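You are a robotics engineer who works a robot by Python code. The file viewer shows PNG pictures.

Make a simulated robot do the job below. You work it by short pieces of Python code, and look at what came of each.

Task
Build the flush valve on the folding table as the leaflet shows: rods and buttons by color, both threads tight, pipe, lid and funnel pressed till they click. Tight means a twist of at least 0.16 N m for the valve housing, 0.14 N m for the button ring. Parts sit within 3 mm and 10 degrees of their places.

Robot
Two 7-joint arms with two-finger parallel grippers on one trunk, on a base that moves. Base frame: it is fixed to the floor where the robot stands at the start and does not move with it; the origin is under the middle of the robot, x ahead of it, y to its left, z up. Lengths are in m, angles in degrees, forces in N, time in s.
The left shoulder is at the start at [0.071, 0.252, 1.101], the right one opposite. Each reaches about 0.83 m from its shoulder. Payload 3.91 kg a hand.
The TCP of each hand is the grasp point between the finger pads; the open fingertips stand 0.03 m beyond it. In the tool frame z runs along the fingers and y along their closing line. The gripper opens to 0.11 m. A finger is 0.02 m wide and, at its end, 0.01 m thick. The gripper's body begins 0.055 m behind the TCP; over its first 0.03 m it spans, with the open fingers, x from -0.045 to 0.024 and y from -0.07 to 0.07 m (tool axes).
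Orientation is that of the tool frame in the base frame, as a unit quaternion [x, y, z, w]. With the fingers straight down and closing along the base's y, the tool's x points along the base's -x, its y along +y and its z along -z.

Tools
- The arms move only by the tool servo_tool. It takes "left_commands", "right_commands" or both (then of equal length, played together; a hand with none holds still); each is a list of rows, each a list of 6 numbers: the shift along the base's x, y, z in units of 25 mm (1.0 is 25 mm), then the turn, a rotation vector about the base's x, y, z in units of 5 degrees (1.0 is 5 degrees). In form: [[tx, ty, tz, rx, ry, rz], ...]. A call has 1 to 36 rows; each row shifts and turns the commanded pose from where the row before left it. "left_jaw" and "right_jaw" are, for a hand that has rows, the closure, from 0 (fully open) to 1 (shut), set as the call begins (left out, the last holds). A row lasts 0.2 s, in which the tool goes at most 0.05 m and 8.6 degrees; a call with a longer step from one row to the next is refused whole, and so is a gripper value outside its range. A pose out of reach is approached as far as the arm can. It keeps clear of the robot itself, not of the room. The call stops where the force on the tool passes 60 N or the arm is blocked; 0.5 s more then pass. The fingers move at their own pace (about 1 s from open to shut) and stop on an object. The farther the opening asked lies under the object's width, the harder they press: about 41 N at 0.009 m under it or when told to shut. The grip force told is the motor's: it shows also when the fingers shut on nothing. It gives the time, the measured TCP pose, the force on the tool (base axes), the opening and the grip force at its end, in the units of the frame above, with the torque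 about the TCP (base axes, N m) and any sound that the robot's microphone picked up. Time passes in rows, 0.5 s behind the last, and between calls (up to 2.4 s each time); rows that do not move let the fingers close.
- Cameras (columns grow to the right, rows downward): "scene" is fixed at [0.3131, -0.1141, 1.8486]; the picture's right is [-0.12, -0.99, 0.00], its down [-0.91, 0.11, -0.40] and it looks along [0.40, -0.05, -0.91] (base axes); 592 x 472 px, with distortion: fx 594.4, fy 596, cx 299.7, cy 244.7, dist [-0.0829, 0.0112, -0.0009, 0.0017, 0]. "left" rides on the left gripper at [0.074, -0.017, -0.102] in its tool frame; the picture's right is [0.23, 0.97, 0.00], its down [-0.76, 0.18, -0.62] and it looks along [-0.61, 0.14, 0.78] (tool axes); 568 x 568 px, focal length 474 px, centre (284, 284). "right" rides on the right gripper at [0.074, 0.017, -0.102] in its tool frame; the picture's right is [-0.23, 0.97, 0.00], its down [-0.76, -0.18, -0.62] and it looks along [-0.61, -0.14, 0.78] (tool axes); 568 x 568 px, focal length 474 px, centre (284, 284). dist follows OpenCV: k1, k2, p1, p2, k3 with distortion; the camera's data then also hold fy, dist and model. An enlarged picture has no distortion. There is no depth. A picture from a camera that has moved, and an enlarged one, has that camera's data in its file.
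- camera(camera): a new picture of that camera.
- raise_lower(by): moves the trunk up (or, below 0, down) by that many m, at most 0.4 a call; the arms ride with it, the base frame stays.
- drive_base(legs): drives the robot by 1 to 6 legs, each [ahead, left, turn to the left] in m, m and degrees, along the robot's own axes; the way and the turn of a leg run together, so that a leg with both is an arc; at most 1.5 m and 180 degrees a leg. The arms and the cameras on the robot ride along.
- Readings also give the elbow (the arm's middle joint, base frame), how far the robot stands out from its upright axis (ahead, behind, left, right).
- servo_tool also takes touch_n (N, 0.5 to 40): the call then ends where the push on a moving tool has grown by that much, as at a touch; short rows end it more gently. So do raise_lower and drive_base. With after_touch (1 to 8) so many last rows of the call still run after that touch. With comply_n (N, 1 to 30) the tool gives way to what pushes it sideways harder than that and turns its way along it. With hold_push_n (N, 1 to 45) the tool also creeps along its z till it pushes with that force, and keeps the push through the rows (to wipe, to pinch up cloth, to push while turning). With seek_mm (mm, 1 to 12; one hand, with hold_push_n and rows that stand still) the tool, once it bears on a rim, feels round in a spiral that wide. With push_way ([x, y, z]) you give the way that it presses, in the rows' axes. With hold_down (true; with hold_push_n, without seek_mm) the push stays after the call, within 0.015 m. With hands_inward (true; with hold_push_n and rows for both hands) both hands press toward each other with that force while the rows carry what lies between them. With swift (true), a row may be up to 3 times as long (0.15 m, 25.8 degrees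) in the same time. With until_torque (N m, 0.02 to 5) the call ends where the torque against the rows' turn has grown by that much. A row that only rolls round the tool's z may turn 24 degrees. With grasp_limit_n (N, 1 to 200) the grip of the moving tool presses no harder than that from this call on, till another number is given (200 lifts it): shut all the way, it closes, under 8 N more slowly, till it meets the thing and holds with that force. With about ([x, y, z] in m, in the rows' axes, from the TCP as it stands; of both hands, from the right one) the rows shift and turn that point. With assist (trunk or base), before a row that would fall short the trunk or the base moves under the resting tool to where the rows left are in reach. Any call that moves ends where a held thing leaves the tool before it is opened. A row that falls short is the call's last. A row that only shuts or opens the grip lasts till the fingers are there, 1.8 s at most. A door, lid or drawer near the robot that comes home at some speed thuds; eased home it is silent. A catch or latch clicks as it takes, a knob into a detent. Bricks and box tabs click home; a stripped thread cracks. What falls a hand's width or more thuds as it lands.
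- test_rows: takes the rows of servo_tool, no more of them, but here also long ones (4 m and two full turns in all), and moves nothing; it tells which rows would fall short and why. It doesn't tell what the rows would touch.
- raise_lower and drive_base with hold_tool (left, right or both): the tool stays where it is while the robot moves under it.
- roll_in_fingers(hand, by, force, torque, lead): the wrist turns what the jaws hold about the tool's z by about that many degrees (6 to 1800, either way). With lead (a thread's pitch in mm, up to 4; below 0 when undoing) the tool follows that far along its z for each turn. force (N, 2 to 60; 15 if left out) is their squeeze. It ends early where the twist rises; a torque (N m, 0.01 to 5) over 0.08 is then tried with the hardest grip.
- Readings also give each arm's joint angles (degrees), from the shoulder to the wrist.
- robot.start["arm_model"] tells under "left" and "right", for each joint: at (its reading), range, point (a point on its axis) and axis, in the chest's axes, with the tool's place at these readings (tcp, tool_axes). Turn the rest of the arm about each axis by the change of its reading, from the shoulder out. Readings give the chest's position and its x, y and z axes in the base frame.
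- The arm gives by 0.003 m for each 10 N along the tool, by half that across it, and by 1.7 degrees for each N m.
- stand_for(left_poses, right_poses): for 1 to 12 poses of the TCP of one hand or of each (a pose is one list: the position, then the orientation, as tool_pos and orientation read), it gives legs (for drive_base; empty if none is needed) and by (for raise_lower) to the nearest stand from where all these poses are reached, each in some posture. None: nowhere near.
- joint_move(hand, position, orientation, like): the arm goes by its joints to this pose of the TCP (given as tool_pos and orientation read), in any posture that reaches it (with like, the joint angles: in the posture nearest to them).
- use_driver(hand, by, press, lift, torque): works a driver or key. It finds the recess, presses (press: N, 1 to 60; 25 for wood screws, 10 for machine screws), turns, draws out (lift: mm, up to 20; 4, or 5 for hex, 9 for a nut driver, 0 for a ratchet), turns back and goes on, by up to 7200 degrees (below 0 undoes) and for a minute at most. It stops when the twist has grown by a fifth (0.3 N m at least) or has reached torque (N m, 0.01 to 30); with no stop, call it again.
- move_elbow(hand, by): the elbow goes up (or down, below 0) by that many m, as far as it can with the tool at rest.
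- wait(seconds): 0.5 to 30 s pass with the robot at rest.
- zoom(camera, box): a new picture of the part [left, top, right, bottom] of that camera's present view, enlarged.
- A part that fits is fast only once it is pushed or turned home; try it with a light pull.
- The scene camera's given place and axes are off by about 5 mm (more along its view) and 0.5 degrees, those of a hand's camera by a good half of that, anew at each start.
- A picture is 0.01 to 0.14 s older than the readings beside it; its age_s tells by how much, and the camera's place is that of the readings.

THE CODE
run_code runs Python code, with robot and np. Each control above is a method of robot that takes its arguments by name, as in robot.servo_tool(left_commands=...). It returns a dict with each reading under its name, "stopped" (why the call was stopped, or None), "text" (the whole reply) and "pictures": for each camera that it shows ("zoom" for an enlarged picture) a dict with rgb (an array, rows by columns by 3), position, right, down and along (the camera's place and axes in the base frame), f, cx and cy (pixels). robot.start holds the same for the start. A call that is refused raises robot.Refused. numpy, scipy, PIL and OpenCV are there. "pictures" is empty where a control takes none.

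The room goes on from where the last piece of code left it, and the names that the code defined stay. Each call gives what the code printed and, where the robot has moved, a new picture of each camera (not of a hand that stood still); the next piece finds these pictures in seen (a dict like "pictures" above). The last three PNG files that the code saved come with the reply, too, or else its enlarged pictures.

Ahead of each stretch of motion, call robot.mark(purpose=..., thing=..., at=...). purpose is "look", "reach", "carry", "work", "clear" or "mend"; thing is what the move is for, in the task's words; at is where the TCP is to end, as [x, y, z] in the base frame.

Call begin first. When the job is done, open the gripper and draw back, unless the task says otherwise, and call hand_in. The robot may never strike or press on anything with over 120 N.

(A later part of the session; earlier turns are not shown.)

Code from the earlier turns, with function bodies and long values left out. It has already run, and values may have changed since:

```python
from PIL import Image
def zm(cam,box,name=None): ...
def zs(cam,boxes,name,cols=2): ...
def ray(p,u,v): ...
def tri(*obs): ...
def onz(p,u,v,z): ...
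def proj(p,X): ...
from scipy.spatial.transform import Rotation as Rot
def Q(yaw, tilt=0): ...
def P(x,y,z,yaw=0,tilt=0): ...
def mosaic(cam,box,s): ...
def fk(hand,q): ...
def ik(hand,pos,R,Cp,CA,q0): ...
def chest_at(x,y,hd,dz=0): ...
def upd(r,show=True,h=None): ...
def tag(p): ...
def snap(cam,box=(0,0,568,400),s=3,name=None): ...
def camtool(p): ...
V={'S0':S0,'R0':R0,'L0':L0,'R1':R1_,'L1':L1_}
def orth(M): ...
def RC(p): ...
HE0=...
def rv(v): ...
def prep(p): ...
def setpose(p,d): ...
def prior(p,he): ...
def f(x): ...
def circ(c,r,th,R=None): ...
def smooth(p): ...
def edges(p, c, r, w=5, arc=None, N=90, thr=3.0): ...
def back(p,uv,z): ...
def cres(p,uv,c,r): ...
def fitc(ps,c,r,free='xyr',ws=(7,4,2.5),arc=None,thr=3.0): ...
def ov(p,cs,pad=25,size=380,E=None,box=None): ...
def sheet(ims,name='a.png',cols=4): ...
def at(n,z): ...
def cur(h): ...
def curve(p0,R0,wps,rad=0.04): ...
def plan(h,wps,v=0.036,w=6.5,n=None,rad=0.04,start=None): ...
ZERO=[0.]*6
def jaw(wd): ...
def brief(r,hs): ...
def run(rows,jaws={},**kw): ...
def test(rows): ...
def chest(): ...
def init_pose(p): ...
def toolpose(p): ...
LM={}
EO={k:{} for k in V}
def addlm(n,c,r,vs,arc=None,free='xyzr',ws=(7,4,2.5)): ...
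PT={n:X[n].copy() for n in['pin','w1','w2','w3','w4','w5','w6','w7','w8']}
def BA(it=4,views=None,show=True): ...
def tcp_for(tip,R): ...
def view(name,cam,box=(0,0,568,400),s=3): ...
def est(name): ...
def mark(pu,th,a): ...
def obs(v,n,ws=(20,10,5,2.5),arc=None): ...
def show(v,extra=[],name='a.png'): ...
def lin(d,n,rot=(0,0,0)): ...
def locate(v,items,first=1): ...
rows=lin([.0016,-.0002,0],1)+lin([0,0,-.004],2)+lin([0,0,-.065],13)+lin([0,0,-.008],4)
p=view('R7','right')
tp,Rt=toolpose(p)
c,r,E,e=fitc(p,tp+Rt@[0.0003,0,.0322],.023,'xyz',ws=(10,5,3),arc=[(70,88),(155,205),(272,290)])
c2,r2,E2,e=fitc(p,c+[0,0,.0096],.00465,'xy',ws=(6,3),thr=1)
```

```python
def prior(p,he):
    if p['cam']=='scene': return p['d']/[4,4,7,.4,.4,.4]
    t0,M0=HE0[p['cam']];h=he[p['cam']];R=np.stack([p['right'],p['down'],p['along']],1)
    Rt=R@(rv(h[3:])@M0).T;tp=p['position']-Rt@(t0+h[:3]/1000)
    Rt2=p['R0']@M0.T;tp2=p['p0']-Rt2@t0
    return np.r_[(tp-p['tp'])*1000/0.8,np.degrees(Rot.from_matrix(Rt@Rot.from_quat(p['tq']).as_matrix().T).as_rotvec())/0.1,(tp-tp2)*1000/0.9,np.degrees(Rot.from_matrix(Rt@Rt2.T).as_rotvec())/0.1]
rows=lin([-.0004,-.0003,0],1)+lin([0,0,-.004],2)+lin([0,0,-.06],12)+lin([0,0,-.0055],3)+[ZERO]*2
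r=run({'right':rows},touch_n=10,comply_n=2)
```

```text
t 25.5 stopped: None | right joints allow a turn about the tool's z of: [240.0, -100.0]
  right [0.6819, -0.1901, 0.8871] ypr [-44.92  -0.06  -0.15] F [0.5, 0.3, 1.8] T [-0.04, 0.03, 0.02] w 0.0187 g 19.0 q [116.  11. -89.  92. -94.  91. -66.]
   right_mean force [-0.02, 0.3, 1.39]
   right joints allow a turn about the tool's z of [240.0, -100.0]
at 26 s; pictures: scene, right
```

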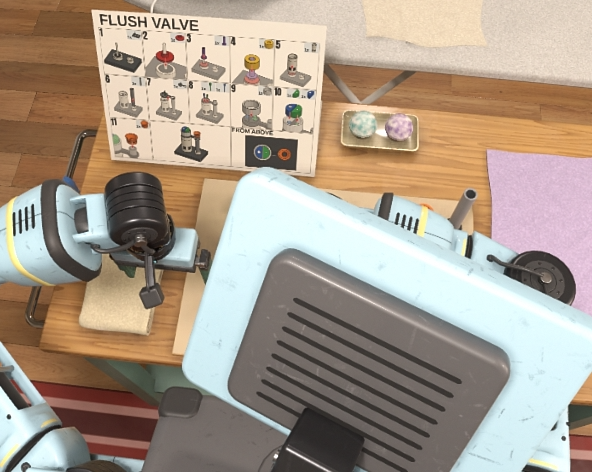

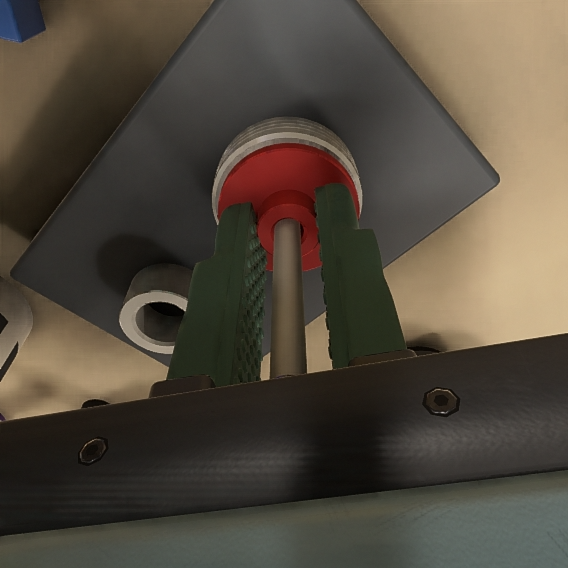

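```python
p=view('R8','right');locate('R8',[('sock',(100,300))],1)
tp,Rt=toolpose(p);print(tp+Rt@[.0004,-.0002,.0323])
mark('clear','red seal disc',[.68,-.19,.985])
p0=cur('right')[0]
run({'right':[ZERO]},{'right':jaw(.04)})
g=np.r_[LM['puri'][:2],.8875];mark('reach','purple tube',g)
run({'right':plan('right',[(np.r_[p0[:2],1.0],Q(-45)),(np.r_[g[:2],.99],Q(-45)),(np.r_[g[:2],.925],Q(-45))],rad=0.03)})
p=view('R9','right');Image.fromarray(p['rgb']).save('b.png')
```

```text
worst [(4.1, ('prior', 'R8')), (0.1, ('R8', 'sock'))]
R8 tcp-reading mm [-0.29  0.34 -0.51] [ 0.4 -0.2 -0.7  0.8  0.9 -0.8 -0.1  0.1  0.7]
[ 0.6811 -0.1896  0.8543]
t 26.1 stopped: None | right joints allow a turn about the tool's z of: [240.0, -100.0]
  right [0.6815, -0.1902, 0.887] ypr [-44.92   0.04  -0.11] F [-0.7, -0.2, 2.3] T [-0.02, 0.01, 0.01] w 0.0397 g 0.1 q [116.  11. -89.  92. -94.  91. -66.]
   right_mean force [0.14, -0.04, 2.71]
   right joints allow a turn about the tool's z of [240.0, -100.0]
t 29.3 stopped: None | right joints allow a turn about the tool's z of: [250.0, -80.0]
  right [0.6062, -0.434, 0.924] ypr [-45.39  -0.19   0.17] F [0.4, -0.1, 0.3] T [0.0, 0.0, 0.02] w 0.0397 g 0.1 q [115.  53. -81. 116. -90.  96. -84.]
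   right joints allow a turn about the tool's z of [250.0, -80.0]
at 29 s; pictures: scene, right, b.png
```

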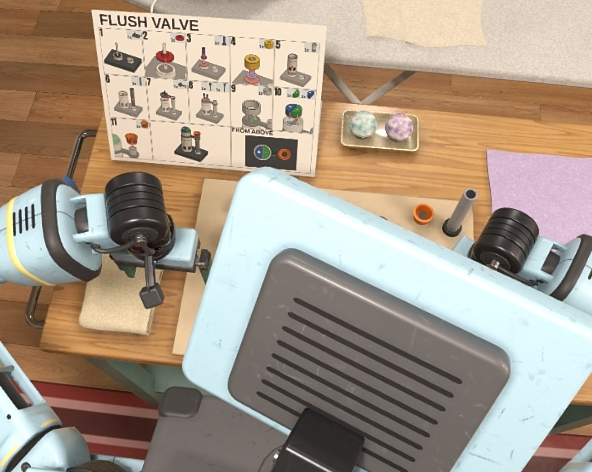

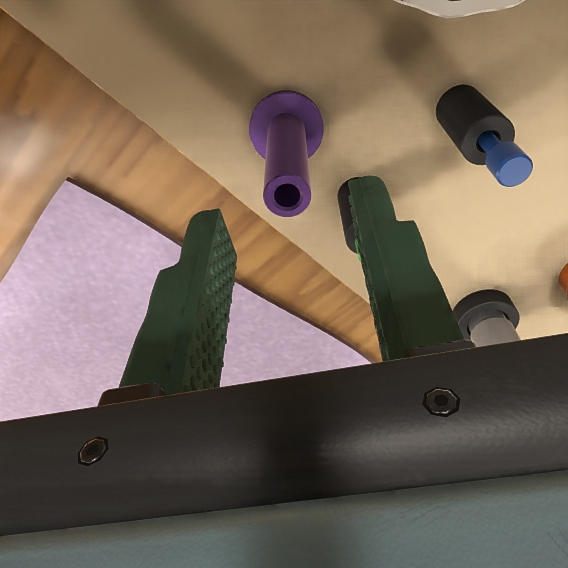

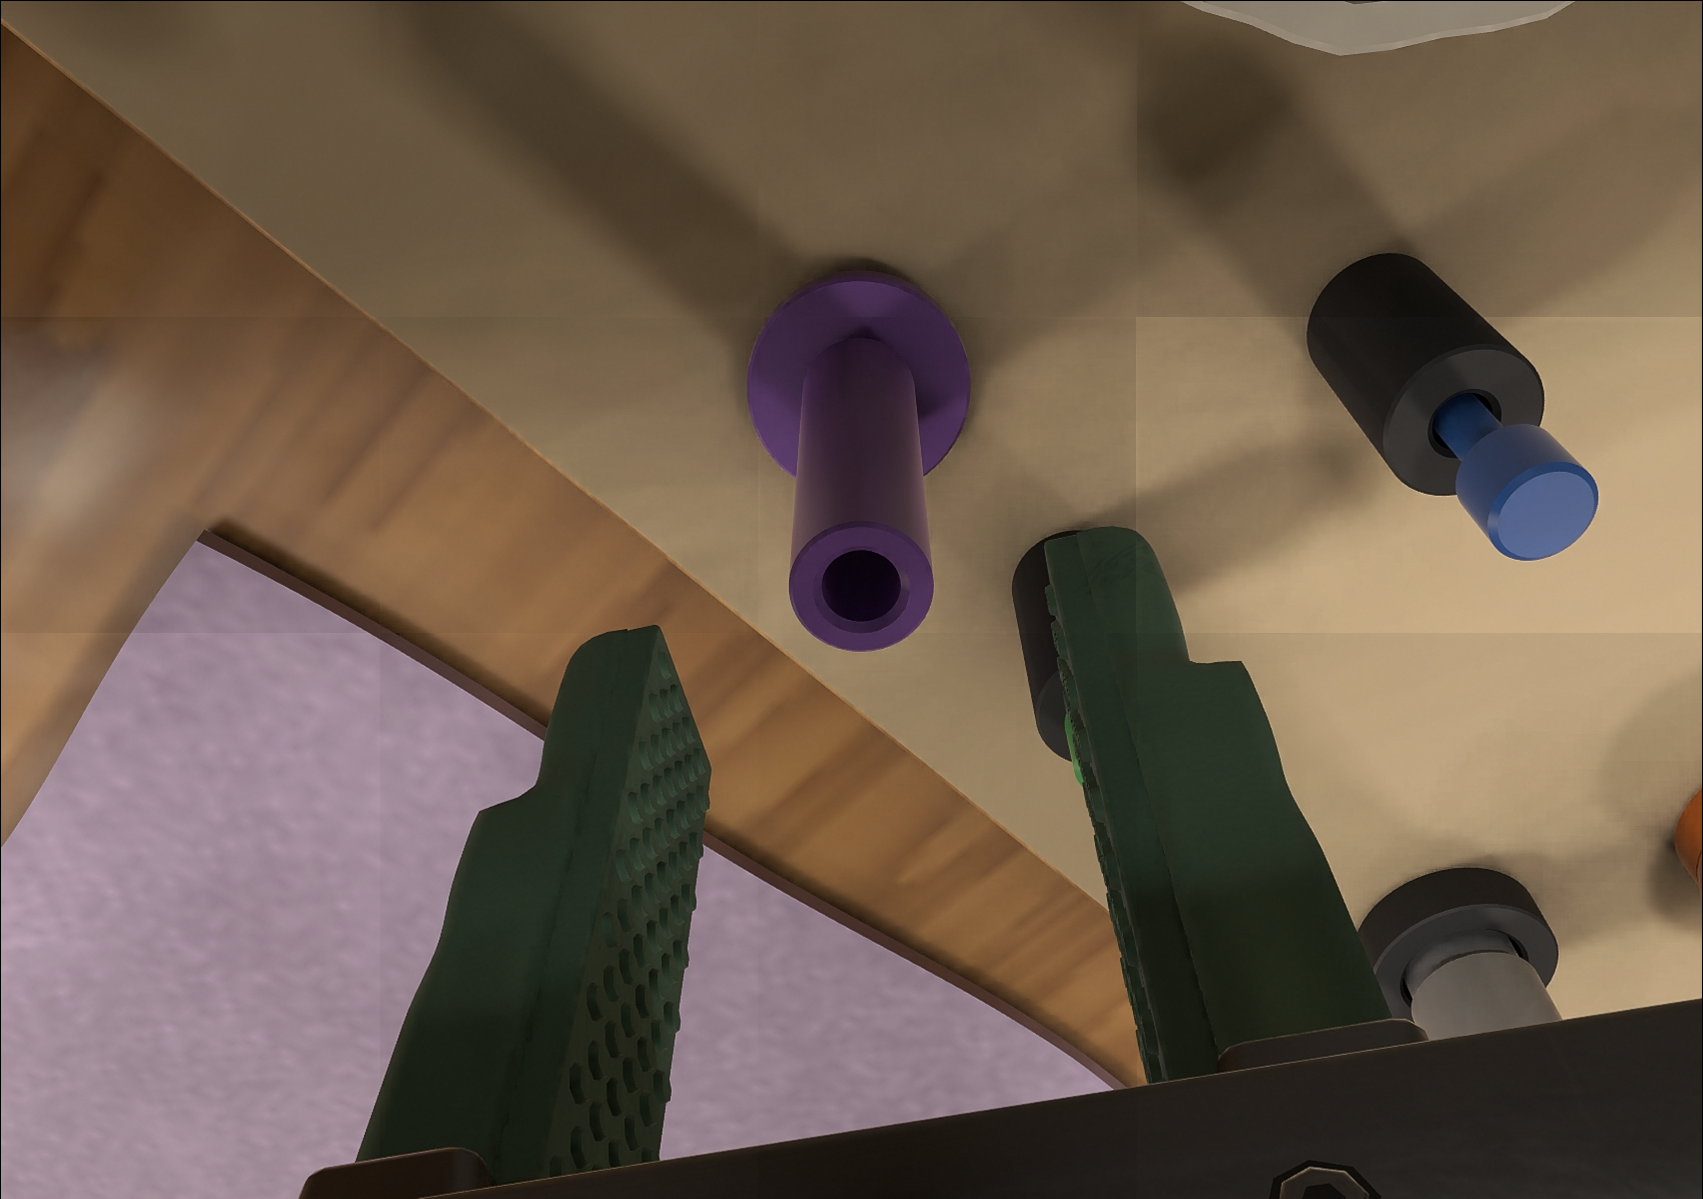

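```python
locate('R9',['puri','brod'],1)
addlm('purf',np.r_[LM['puri'][:2],.8132],.017,'R9 S0 R1 R0',[(80,125),(235,280)]);addlm('puro',np.r_[LM['puri'][:2],.8765],.0085,'R9 S0 R2',(85,275))
BA();print(LM['puri'],LM['purf'],LM['puro'],LM['seati'])
g=np.r_[LM['puri'][:2],.883]
run({'right':plan('right',[(g,Q(-45))],v=.02,start=est('R9'))})
run({'right':[ZERO]},{'right':1.0},grasp_limit_n=25)
p=view('R10','right',(190,100,380,290));Image.fromarray(p['rgb']).save('b.png')
```

```text
worst [(3.8, ('prior', 'R9')), (0.1, ('R9', 'puri')), (0.0, ('R9', 'brod'))]
R9 tcp-reading mm [ 0.49  0.24 -0.03] [-0.6 -0.7 -0.4 -0.4  1.  -0.4  0.8  0.6  0.3]
purf [ 0.6066 -0.4345  0.8133  0.017 ] 0.042
puro [ 0.6065 -0.4345  0.8764  0.0085] 0.031
worst [(7.8, ('prior', 'R7')), (6.5, ('prior', 'R6')), (5.5, ('prior', 'R5')), (5.1, ('prior', 'R0')), (4.8, ('S0', 'w3')), (4.8, ('prior', 'R2')), (4.7, ('prior', 'L0')), (4.4, ('prior', 'R4'))]
HE {'right': array([ 3.02, -0.49, -0.5 , -0.03,  0.15,  0.36]), 'left': array([-2.96,  0.54,  1.72, -0.04,  0.21, -0.12])} [ 9.5925 55.1392 29.7335]
R4 tcp-reading mm [ 0.35 -0.68  0.26] [-0.2  0.4 -0.5 -0.9  1.2 -0.5  0.2 -0.3  0.5]
R5 tcp-reading mm [ 0.29 -1.14  0.75] [-0.1 -0.1 -0.8 -0.7 -0.6 -0.7 -0.4  0.2  0.5]
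R6 tcp-reading mm [-0.45  0.37  0.7 ] [-1.4 -0.7  0.3  0.1  0.7  0.3  1.3  0.8 -0.3]
R7 tcp-reading mm [1.6  0.21 0.46] [ 0.6 -1.3 -0.3 -0.3  0.3 -0.6 -0.4  0.6 -0.5]
R8 tcp-reading mm [-0.36  0.01 -0.16] [ 0.3 -0.2 -0.7  0.7  0.6 -0.4 -0.2  0.1  0.7]
R9 tcp-reading mm [0.52 0.03 0.19] [-0.6 -0.7 -0.4 -0.4  0.8 -0.2  0.7  0.5  0.3]
[ 0.6064 -0.4347  0.8763  0.0046] [ 0.6066 -0.4346  0.8136  0.017 ] [ 0.6064 -0.4346  0.8767  0.0085] [ 0.6803 -0.1897  0.8505  0.0189]
t 30.7 stopped: None | right joints allow a turn about the tool's z of: [260.0, -80.0]
  right [0.6068, -0.435, 0.8838] ypr [-45.03  -0.15   0.06] F [-0.7, 0.0, -0.9] T [-0.01, -0.03, 0.01] w 0.0397 g 0.1 q [112.  53. -85. 116. -94.  91. -85.]
   right joints allow a turn about the tool's z of [260.0, -80.0]
t 32.2 stopped: None | right joints allow a turn about the tool's z of: [260.0, -80.0]
  right [0.6065, -0.435, 0.8836] ypr [-44.92  -0.19   0.17] F [0.1, -0.2, 0.3] T [0.04, -0.02, 0.02] w 0.016 g 23.9 q [112.  53. -85. 116. -94.  91. -85.]
   right_mean force [-0.05, 0.29, -0.03]
   right joints allow a turn about the tool's z of [260.0, -80.0]
at 32 s; pictures: scene, right, b.png
```

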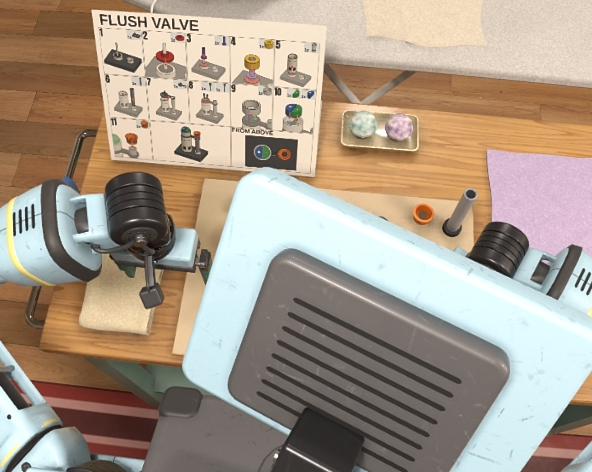

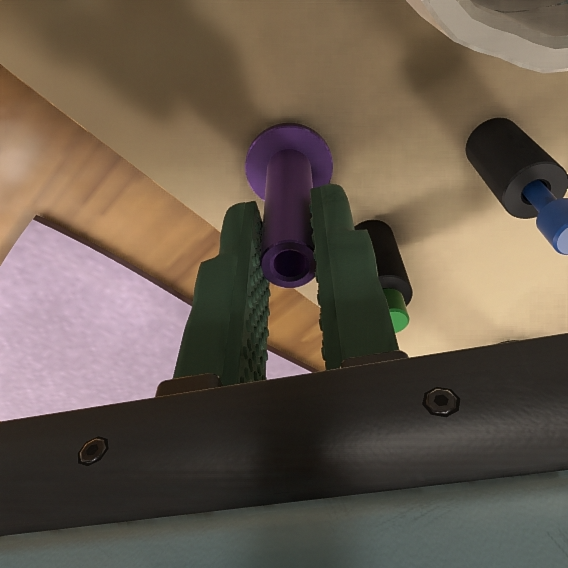

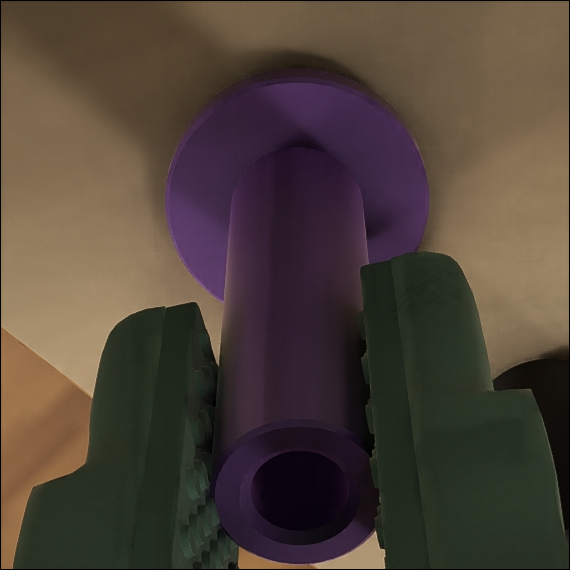

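```python
V.pop('R10')
g=np.r_[LM['seati'][:2],1.008];mark('carry','purple tube',[g[0],g[1],.939])
p0=cur('right')[0]
run({'right':plan('right',[(np.r_[p0[:2]+[.005,0],1.035],Q(-45)),(np.r_[g[:2],1.03],Q(-45)),(g,Q(-45))],rad=0.05)})
p=view('R10','right');Image.fromarray(p['rgb']).save('b.png')
locate('R10',[('sock',(60,300)),'lb','lr','brod','grod',('seat',[(80,125),(235,280)]),'houb'],1)
tp,Rt=toolpose(p)
c,r,E,e=fitc(p,tp+Rt@[0,0,.0702],.017,'xy',ws=(10,5,3),arc=[(70,130),(255,290)]);print(c,e,Rt.T@(c-tp))
c2,r2,E2,e=fitc(p,tp+Rt@[0,0,.0071],.0085,'xyz',ws=(8,4,3),arc=(70,290));print(c2,e,Rt.T@(c2-tp))
show('R10',[ov(p,[(c,r)],E=E[0]),ov(p,[(c2,r2)],E=E2[0])])
```

```text
t 35.4 stopped: None | right joints allow a turn about the tool's z of: [260.0, -100.0]
  right [0.6789, -0.1911, 1.0049] ypr [-45.03   0.19  -0.17] F [0.2, -0.1, -0.2] T [-0.03, 0.03, 0.05] w 0.016 g 23.4 q [130.  10. -85.  90. -81.  97. -67.]
   right joints allow a turn about the tool's z of [260.0, -100.0]
worst [(2.5, ('R10', 'brod')), (2.1, ('prior', 'R10')), (2.1, ('R10', 'grod')), (0.7, ('R10', 'sock')), (0.7, ('R10', 'lr')), (0.2, ('R10', 'lb')), (0.2, ('R10', 'houb')), (0.1, ('R10', 'seat'))]
R10 tcp-reading mm [-0.39 -0.02  0.17] [ 0.6 -0.1  0.5 -0.9  0.1 -0.4  0.3 -0.1  0.1]
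[ 0.679  -0.1922  0.9349] 0.06058031389964344 [-0.0009 -0.0002  0.0702]
[ 0.6822 -0.1976  0.9901] 0.06763958830050161 [-0.0072 -0.002   0.015 ]
at 35 s; pictures: scene, right, b.png, a.png
```

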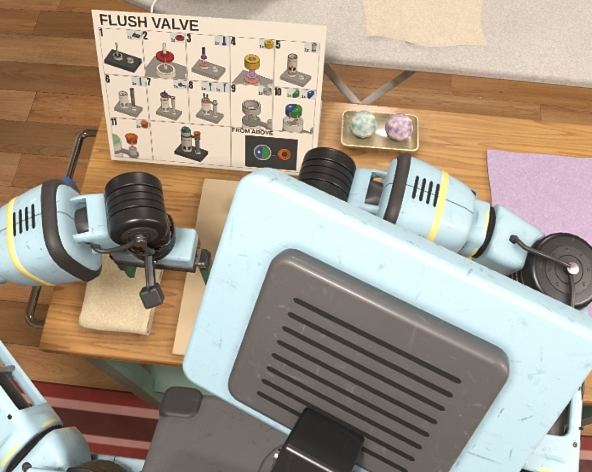

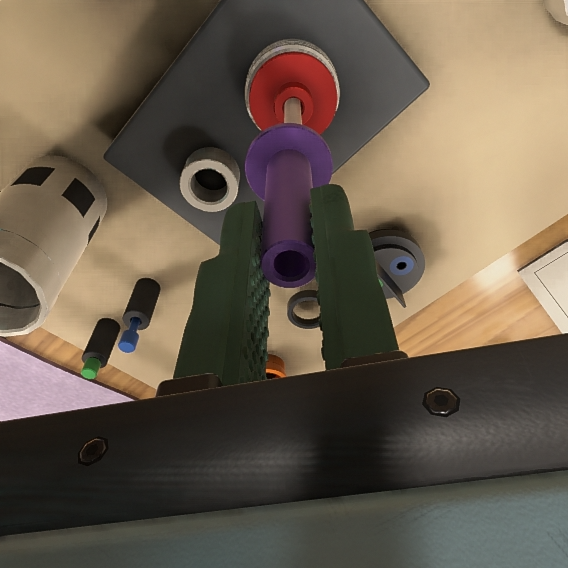

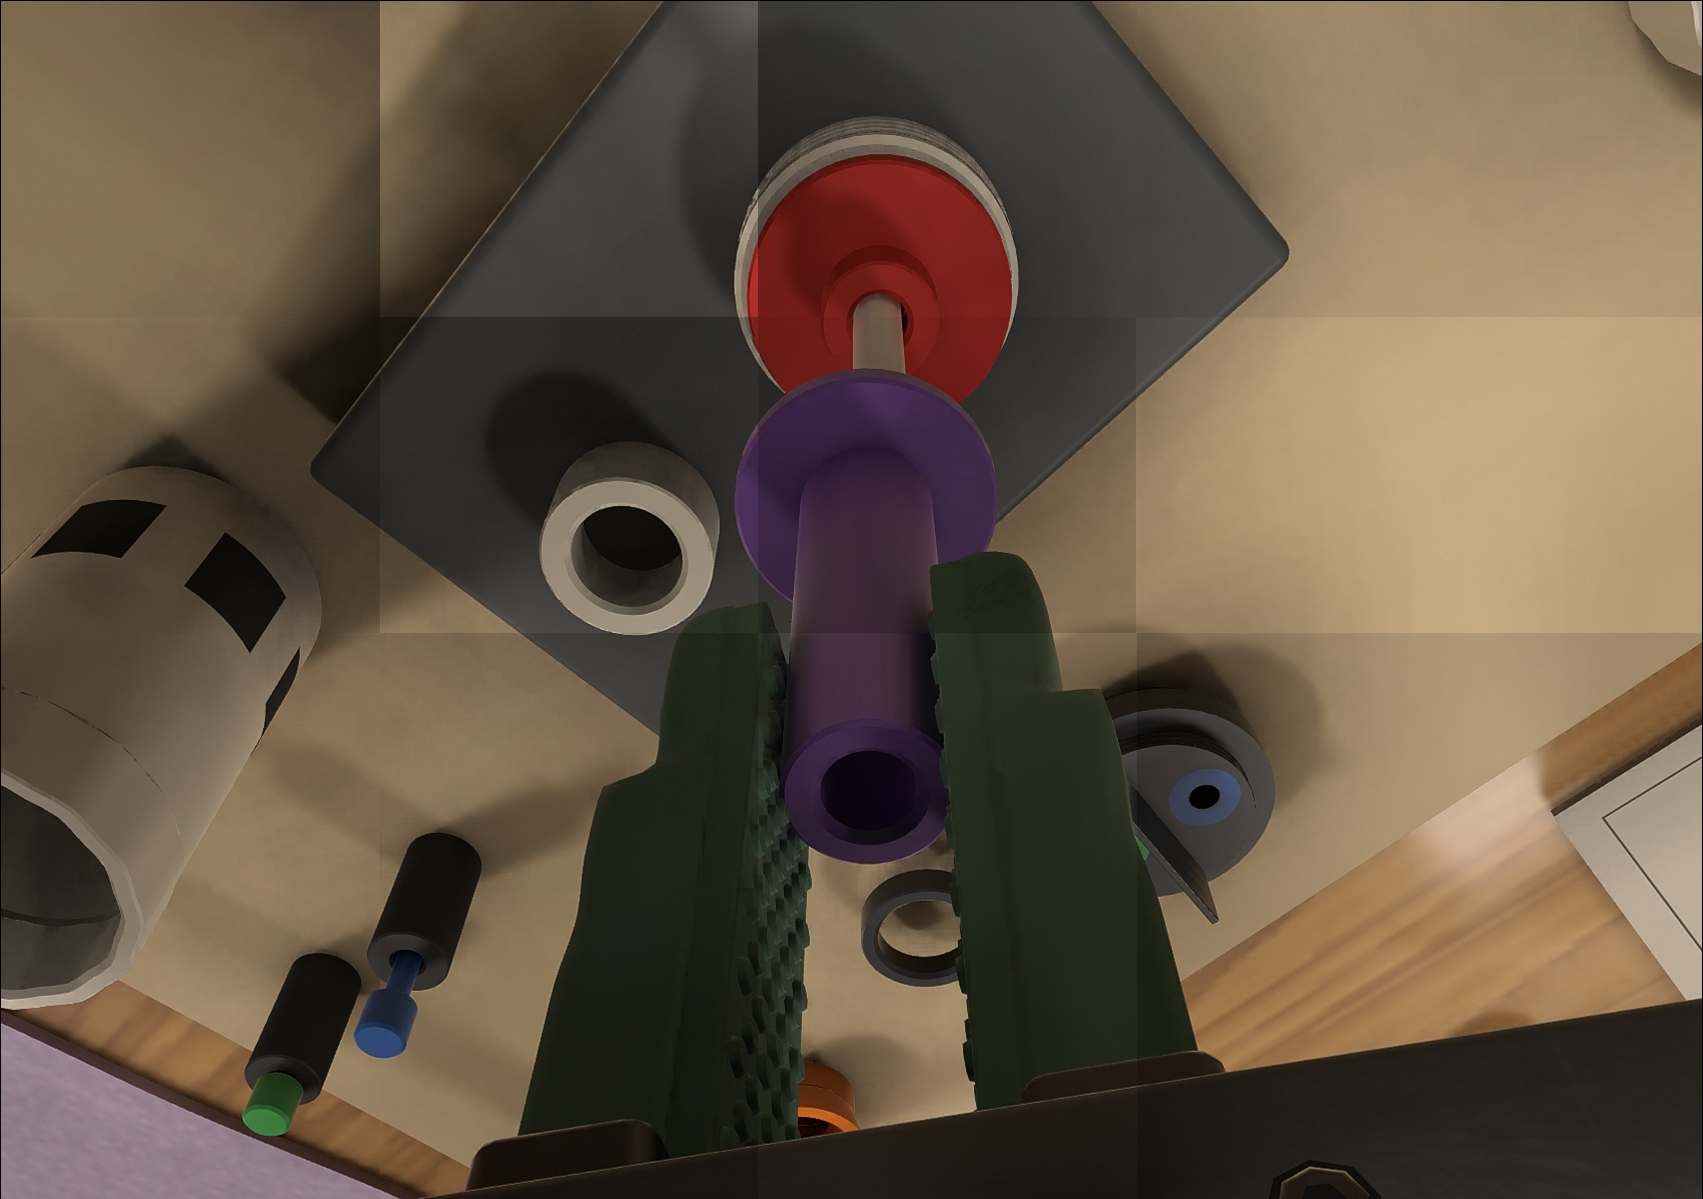

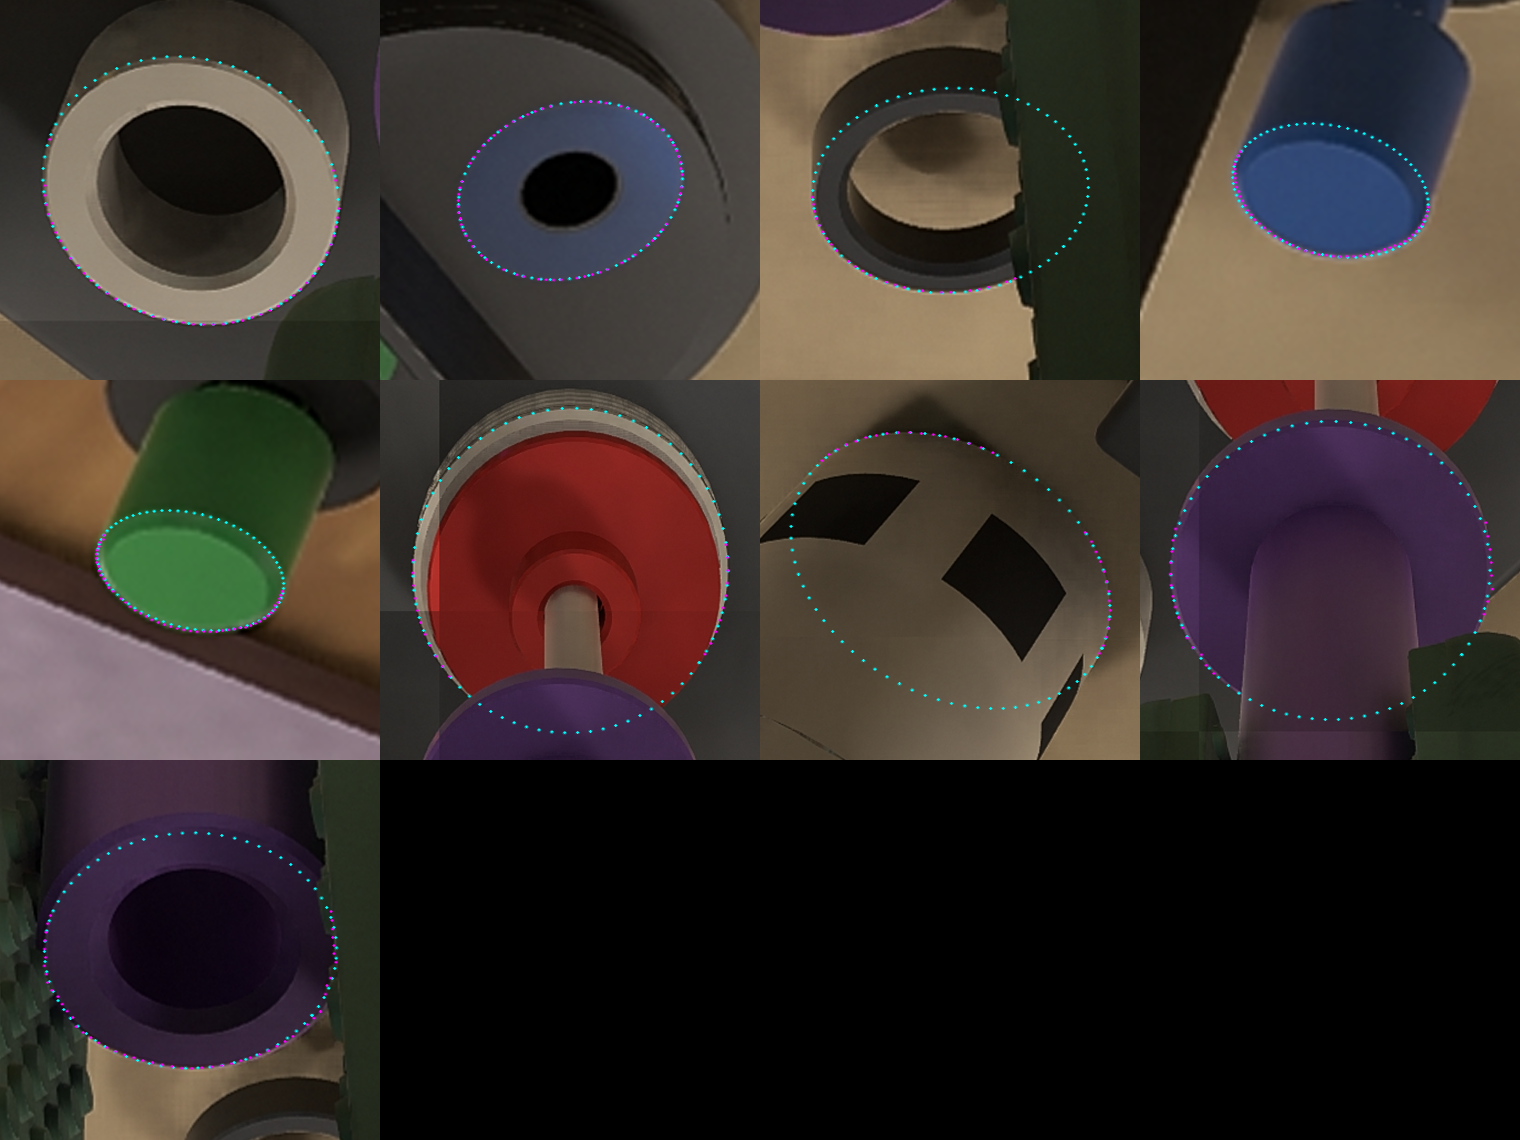

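```python
cb,rb,Eb,e=fitc(p,c-[0,0,.003],.017,'xy',ws=(5,3),arc=(-70,70));print(cb,e)
c2,r2,E2,e=fitc(p,tp+Rt@[-0.0008,0,.0075],.00465,'xy',ws=(8,4,3),thr=1);print(c2,e,Rt.T@(c2-tp))
d=LM['seati'][:2]-(c[:2]+cb[:2])/2;print(d)
rows=lin([d[0],d[1],-.001],1)+lin([0,0,-.010],5)+lin([0,0,-.05],10)+lin([0,0,-.0055],3)+[ZERO]*2
r=run({'right':rows},touch_n=10,comply_n=2)
```

```text
[ 0.679  -0.192   0.9319] 0.0294742717389454
[ 0.6789 -0.1921  0.9976] 0.053154362016229195 [-0.0009 -0.0004  0.0075]
[0.0013 0.0024]
t 39.8 stopped: None | right joints allow a turn about the tool's z of: [240.0, -100.0]
  right [0.6799, -0.1883, 0.9395] ypr [-44.92   0.19  -0.17] F [-0.3, -0.4, -0.6] T [-0.04, 0.0, 0.01] w 0.016 g 24.4 q [124.  11. -89.  92. -86.  92. -66.]
   right_mean force [-0.23, -0.1, -0.17]
   right joints allow a turn about the tool's z of [240.0, -100.0]
at 40 s; pictures: scene, right
```

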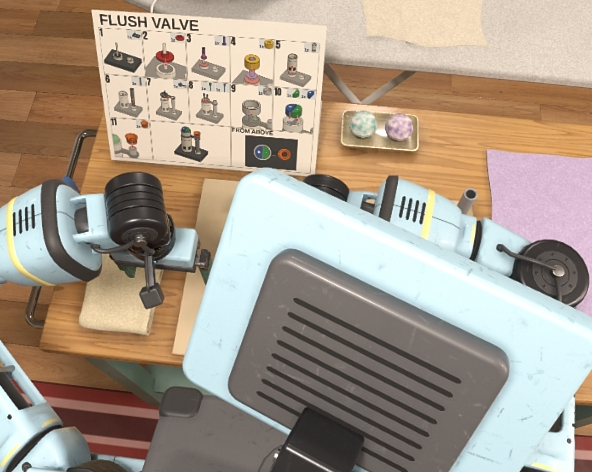

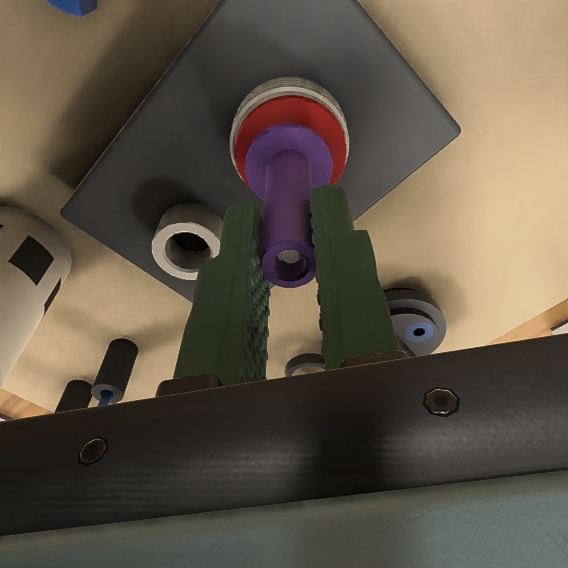

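```python
p=view('R11','right');locate('R11',[('sock',(60,300)),'lb',('seat',[(80,110),(250,280)]),'houb'],1)
addlm('reds',np.r_[LM['seati'][:2],.855],.023,'R10 R11',[(60,130),(230,300)],free='xy')
tp,Rt=toolpose(p);print(tp+Rt@[-.0009,-.0002,.0732],tp+Rt@[-.0009,-.0004,.0075])
mark('clear','purple tube',[.68,-.19,.985])
run({'right':[ZERO]},{'right':jaw(.064)})
g=np.r_[LM['yel'][:2],.8455];mark('reach','yellow float',g)
rows=plan('right',[(np.r_[tp[:2],.99],Q(-15)),((.625,-.14,.975),Q(42)),(np.r_[g[:2],.885],Q(50))],rad=0.03,w=7.5,start=est('R11'))
test({'right':rows});print(len(rows))
```

```text
worst [(6.4, ('prior', 'R11')), (0.5, ('R11', 'lb')), (0.3, ('R11', 'sock')), (0.2, ('R11', 'seat')), (0.0, ('R11', 'houb'))]
R11 tcp-reading mm [-0.24 -0.86 -1.14] [-0.   0.1 -0.1 -0.6  1.3 -0.2  0.2  1.1 -0.2]
reds [ 0.681  -0.1899  0.855   0.023 ] 0.047
[ 0.6802 -0.1903  0.8652] [ 0.68   -0.1901  0.9309]
t 40.6 stopped: None | right joints allow a turn about the tool's z of: [240.0, -100.0]
  right [0.68, -0.1883, 0.9396] ypr [-44.92   0.19  -0.17] F [0.1, 0.2, 0.2] T [0.03, -0.04, 0.03] w 0.0642 g 0.0 q [124.  11. -89.  92. -86.  92. -66.]
   right_mean force [0.11, -0.19, -0.1]
   right joints allow a turn about the tool's z of [240.0, -100.0]
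every row is in reach
17
at 41 s; pictures: scene, right, 262_zoom.png, 263_zoom.png, 264_zoom.png
```

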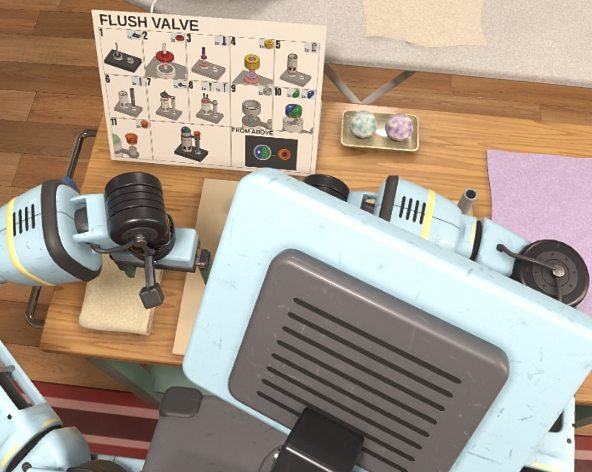

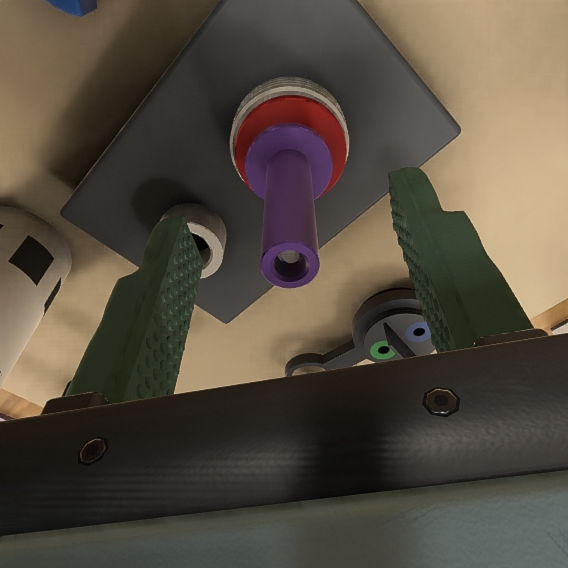

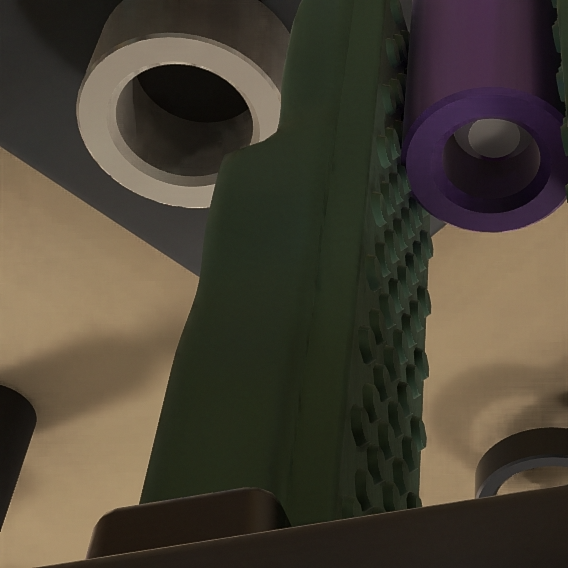

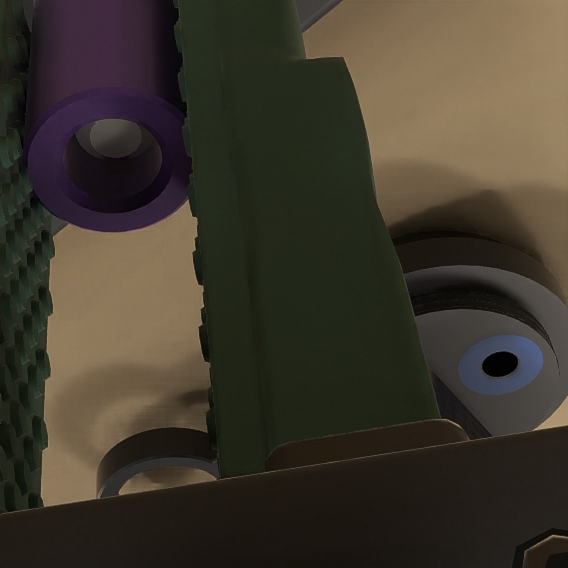

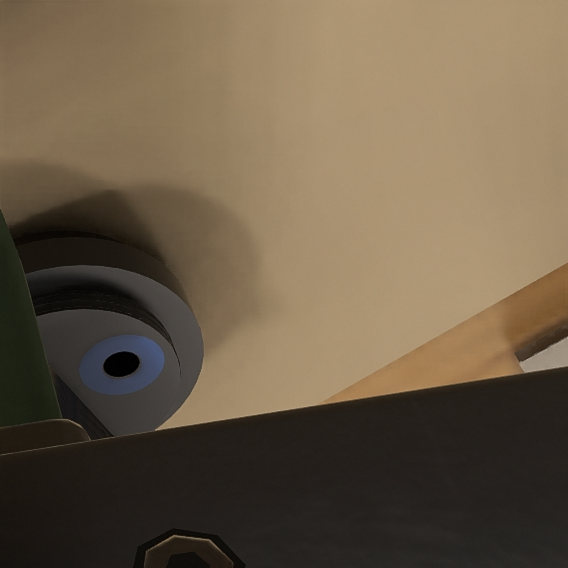

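```python
run({'right':rows},{'right':jaw(.057)})
p=view('R12','right');Image.fromarray(p['rgb']).save('b.png')
```

```text
t 44.3 stopped: None | right joints allow a turn about the tool's z of: [320.0, -30.0]
  right [0.5919, -0.1061, 0.8856] ypr [49.8  -0.14 -0.31] F [0.0, -0.5, -0.1] T [-0.01, 0.03, -0.01] w 0.0581 g 0.0 q [ 117.    1.  -91.  103.  -94.   90. -141.]
   right joints allow a turn about the tool's z of [320.0, -30.0]
at 44 s; pictures: scene, right, b.png
```

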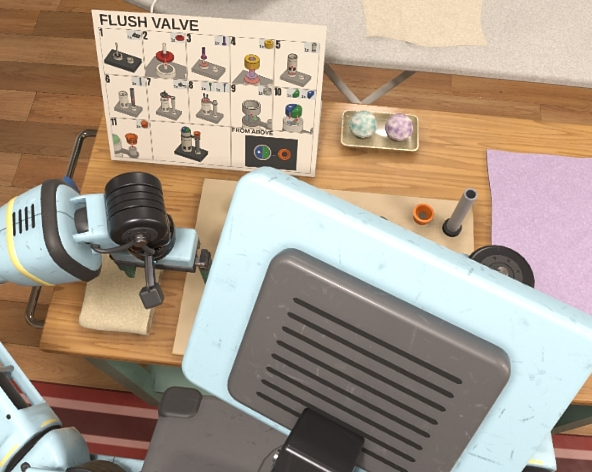

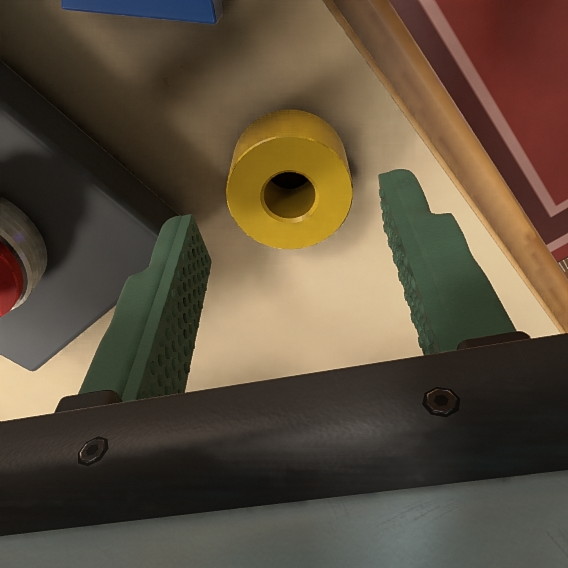

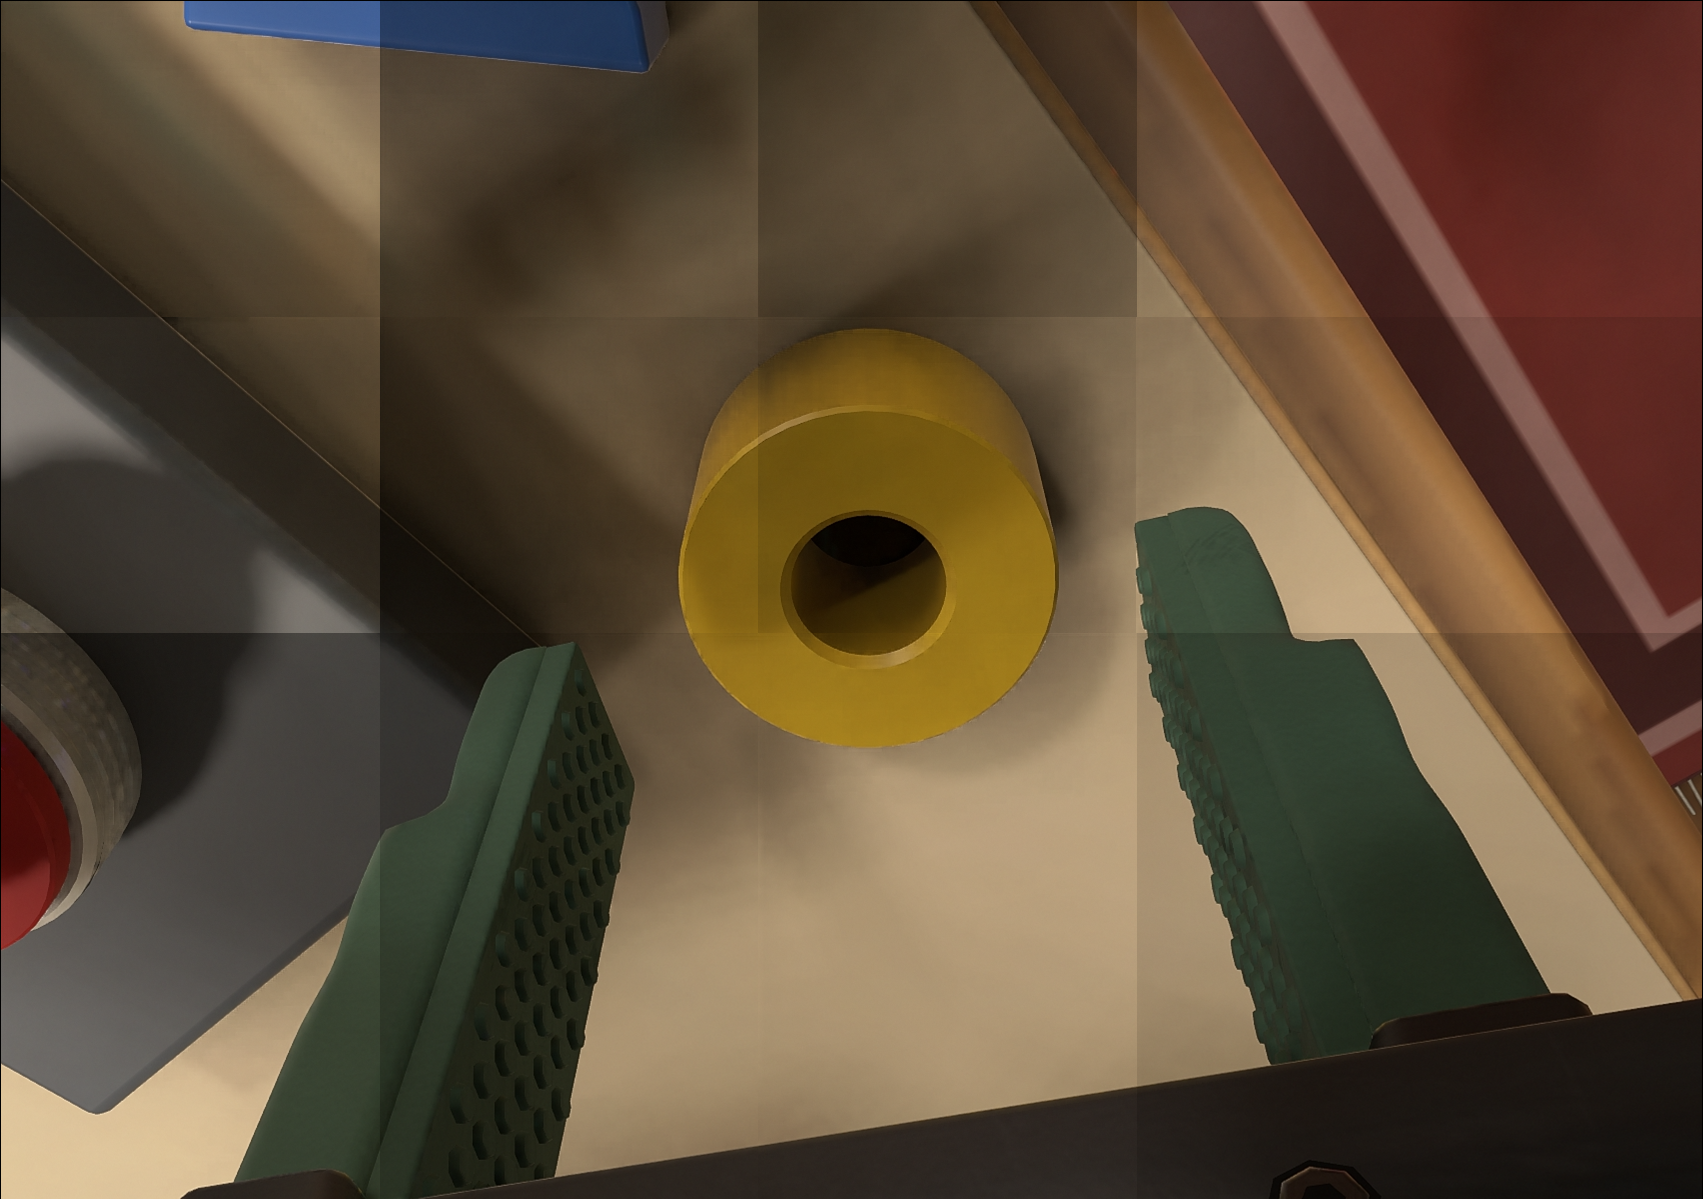

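```python
locate('R12',[('yel',(80,280)),'yeli'],1);BA();print(LM['yel'],LM['yeli'],LM['seati'])
cb,rb,Eb,e=fitc(p,LM['yel'][:3]-[0,0,.025],.0225,'z',ws=(8,5,3),arc=(-70,70));print(cb,e)
tp,Rt=est('R12');print(tp)
assert np.linalg.norm(tp[:2]-LM['yel'][:2])<.004
g=np.r_[LM['yel'][:2],.849]
run({'right':plan('right',[(g,Q(50))],v=.02,start=est('R12'))})
r=run({'right':[ZERO]},{'right':1.0},grasp_limit_n=20)
assert .04<r['right_gripper_width']<.046
g=np.r_[LM['seati'][:2],.982];mark('carry','yellow float',[g[0],g[1],.908])
p0=cur('right')[0]
run({'right':plan('right',[(p0+[0,0,.05],Q(50)),((.625,-.15,.995),Q(50)),(np.r_[g[:2],.995],Q(50)),(g,Q(50))],rad=0.04,v=.032)})
p=view('R13','right');Image.fromarray(p['rgb']).save('b.png')
```

```text
worst [(3.7, ('prior', 'R12')), (3.6, ('R12', 'yel')), (2.2, ('R12', 'yeli'))]
R12 tcp-reading mm [ 0.35 -0.41 -0.44] [ 0.3 -0.4 -0.5  0.5 -1.2 -0.5 -0.5  0.5  0.4]
worst [(8.5, ('prior', 'R7')), (6.7, ('prior', 'R6')), (5.9, ('prior', 'R11')), (5.4, ('prior', 'R5')), (4.8, ('S0', 'w3')), (4.8, ('prior', 'L0')), (4.8, ('prior', 'R2')), (4.7, ('prior', 'R0'))]
HE {'right': array([ 3.03, -0.5 , -0.61, -0.04,  0.17,  0.36]), 'left': array([-2.89,  0.48,  1.68, -0.06,  0.2 , -0.13])} [ 9.5994 55.1725 29.7642]
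R7 tcp-reading mm [1.66 0.24 0.52] [ 0.7 -1.4 -0.3 -0.2  0.4 -0.5 -0.4  0.5 -0.5]
R8 tcp-reading mm [-0.3   0.03 -0.18] [ 0.3 -0.2 -0.7  0.8  0.6 -0.5 -0.2  0.1  0.7]
R9 tcp-reading mm [0.54 0.02 0.18] [-0.7 -0.7 -0.3 -0.4  0.7 -0.2  0.7  0.6  0.4]
R10 tcp-reading mm [-0.32  0.05  0.23] [ 0.5 -0.1  0.4 -0.9  0.2 -0.4  0.2 -0.1  0. ]
R11 tcp-reading mm [-0.16 -0.81 -1.09] [-0.   0.  -0.1 -0.5  1.3 -0.1  0.2  0.9 -0.2]
R12 tcp-reading mm [ 0.26 -0.14  0.01] [ 0.3 -0.4 -0.5  0.4 -0.9  0.1 -0.5  0.5  0.5]
[ 0.5936 -0.1056  0.8366  0.0224] [ 0.5935 -0.1055  0.8361  0.0092] [ 0.6803 -0.1896  0.8505  0.0189]
[ 0.5936 -0.1056  0.8117] 0.12118625855517956
[ 0.5922 -0.1062  0.8856]
t 45.5 stopped: None | right joints allow a turn about the tool's z of: [320.0, -30.0]
  right [0.5949, -0.1047, 0.8495] ypr [50.16 -0.06  0.41] F [0.0, 0.0, 0.5] T [-0.02, 0.0, 0.01] w 0.0581 g 0.0 q [ 113.    1.  -94.  101.  -97.   87. -143.]
   right joints allow a turn about the tool's z of [320.0, -30.0]
t 46.7 stopped: None | right joints allow a turn about the tool's z of: [320.0, -30.0]
  right [0.5949, -0.1046, 0.8495] ypr [50.16 -0.06  0.41] F [-0.2, 0.2, 0.6] T [0.03, -0.03, -0.03] w 0.0423 g 16.4 q [ 113.    1.  -94.  101.  -97.   87. -143.]
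   right_mean force [-0.03, 0.03, 0.16]
   right joints allow a turn about the tool's z of [320.0, -30.0]
t 49.1 stopped: None | right joints allow a turn about the tool's z of: [360.0, -10.0]
  right [0.6785, -0.1905, 0.9804] ypr [50.16 -0.15 -0.31] F [0.0, 0.2, 0.1] T [-0.01, -0.04, -0.01] w 0.0423 g 16.9 q [ 124.   10.  -82.   91.  -86.   98. -161.]
   right joints allow a turn about the tool's z of [360.0, -10.0]
at 49 s; pictures: scene, right, b.png
```

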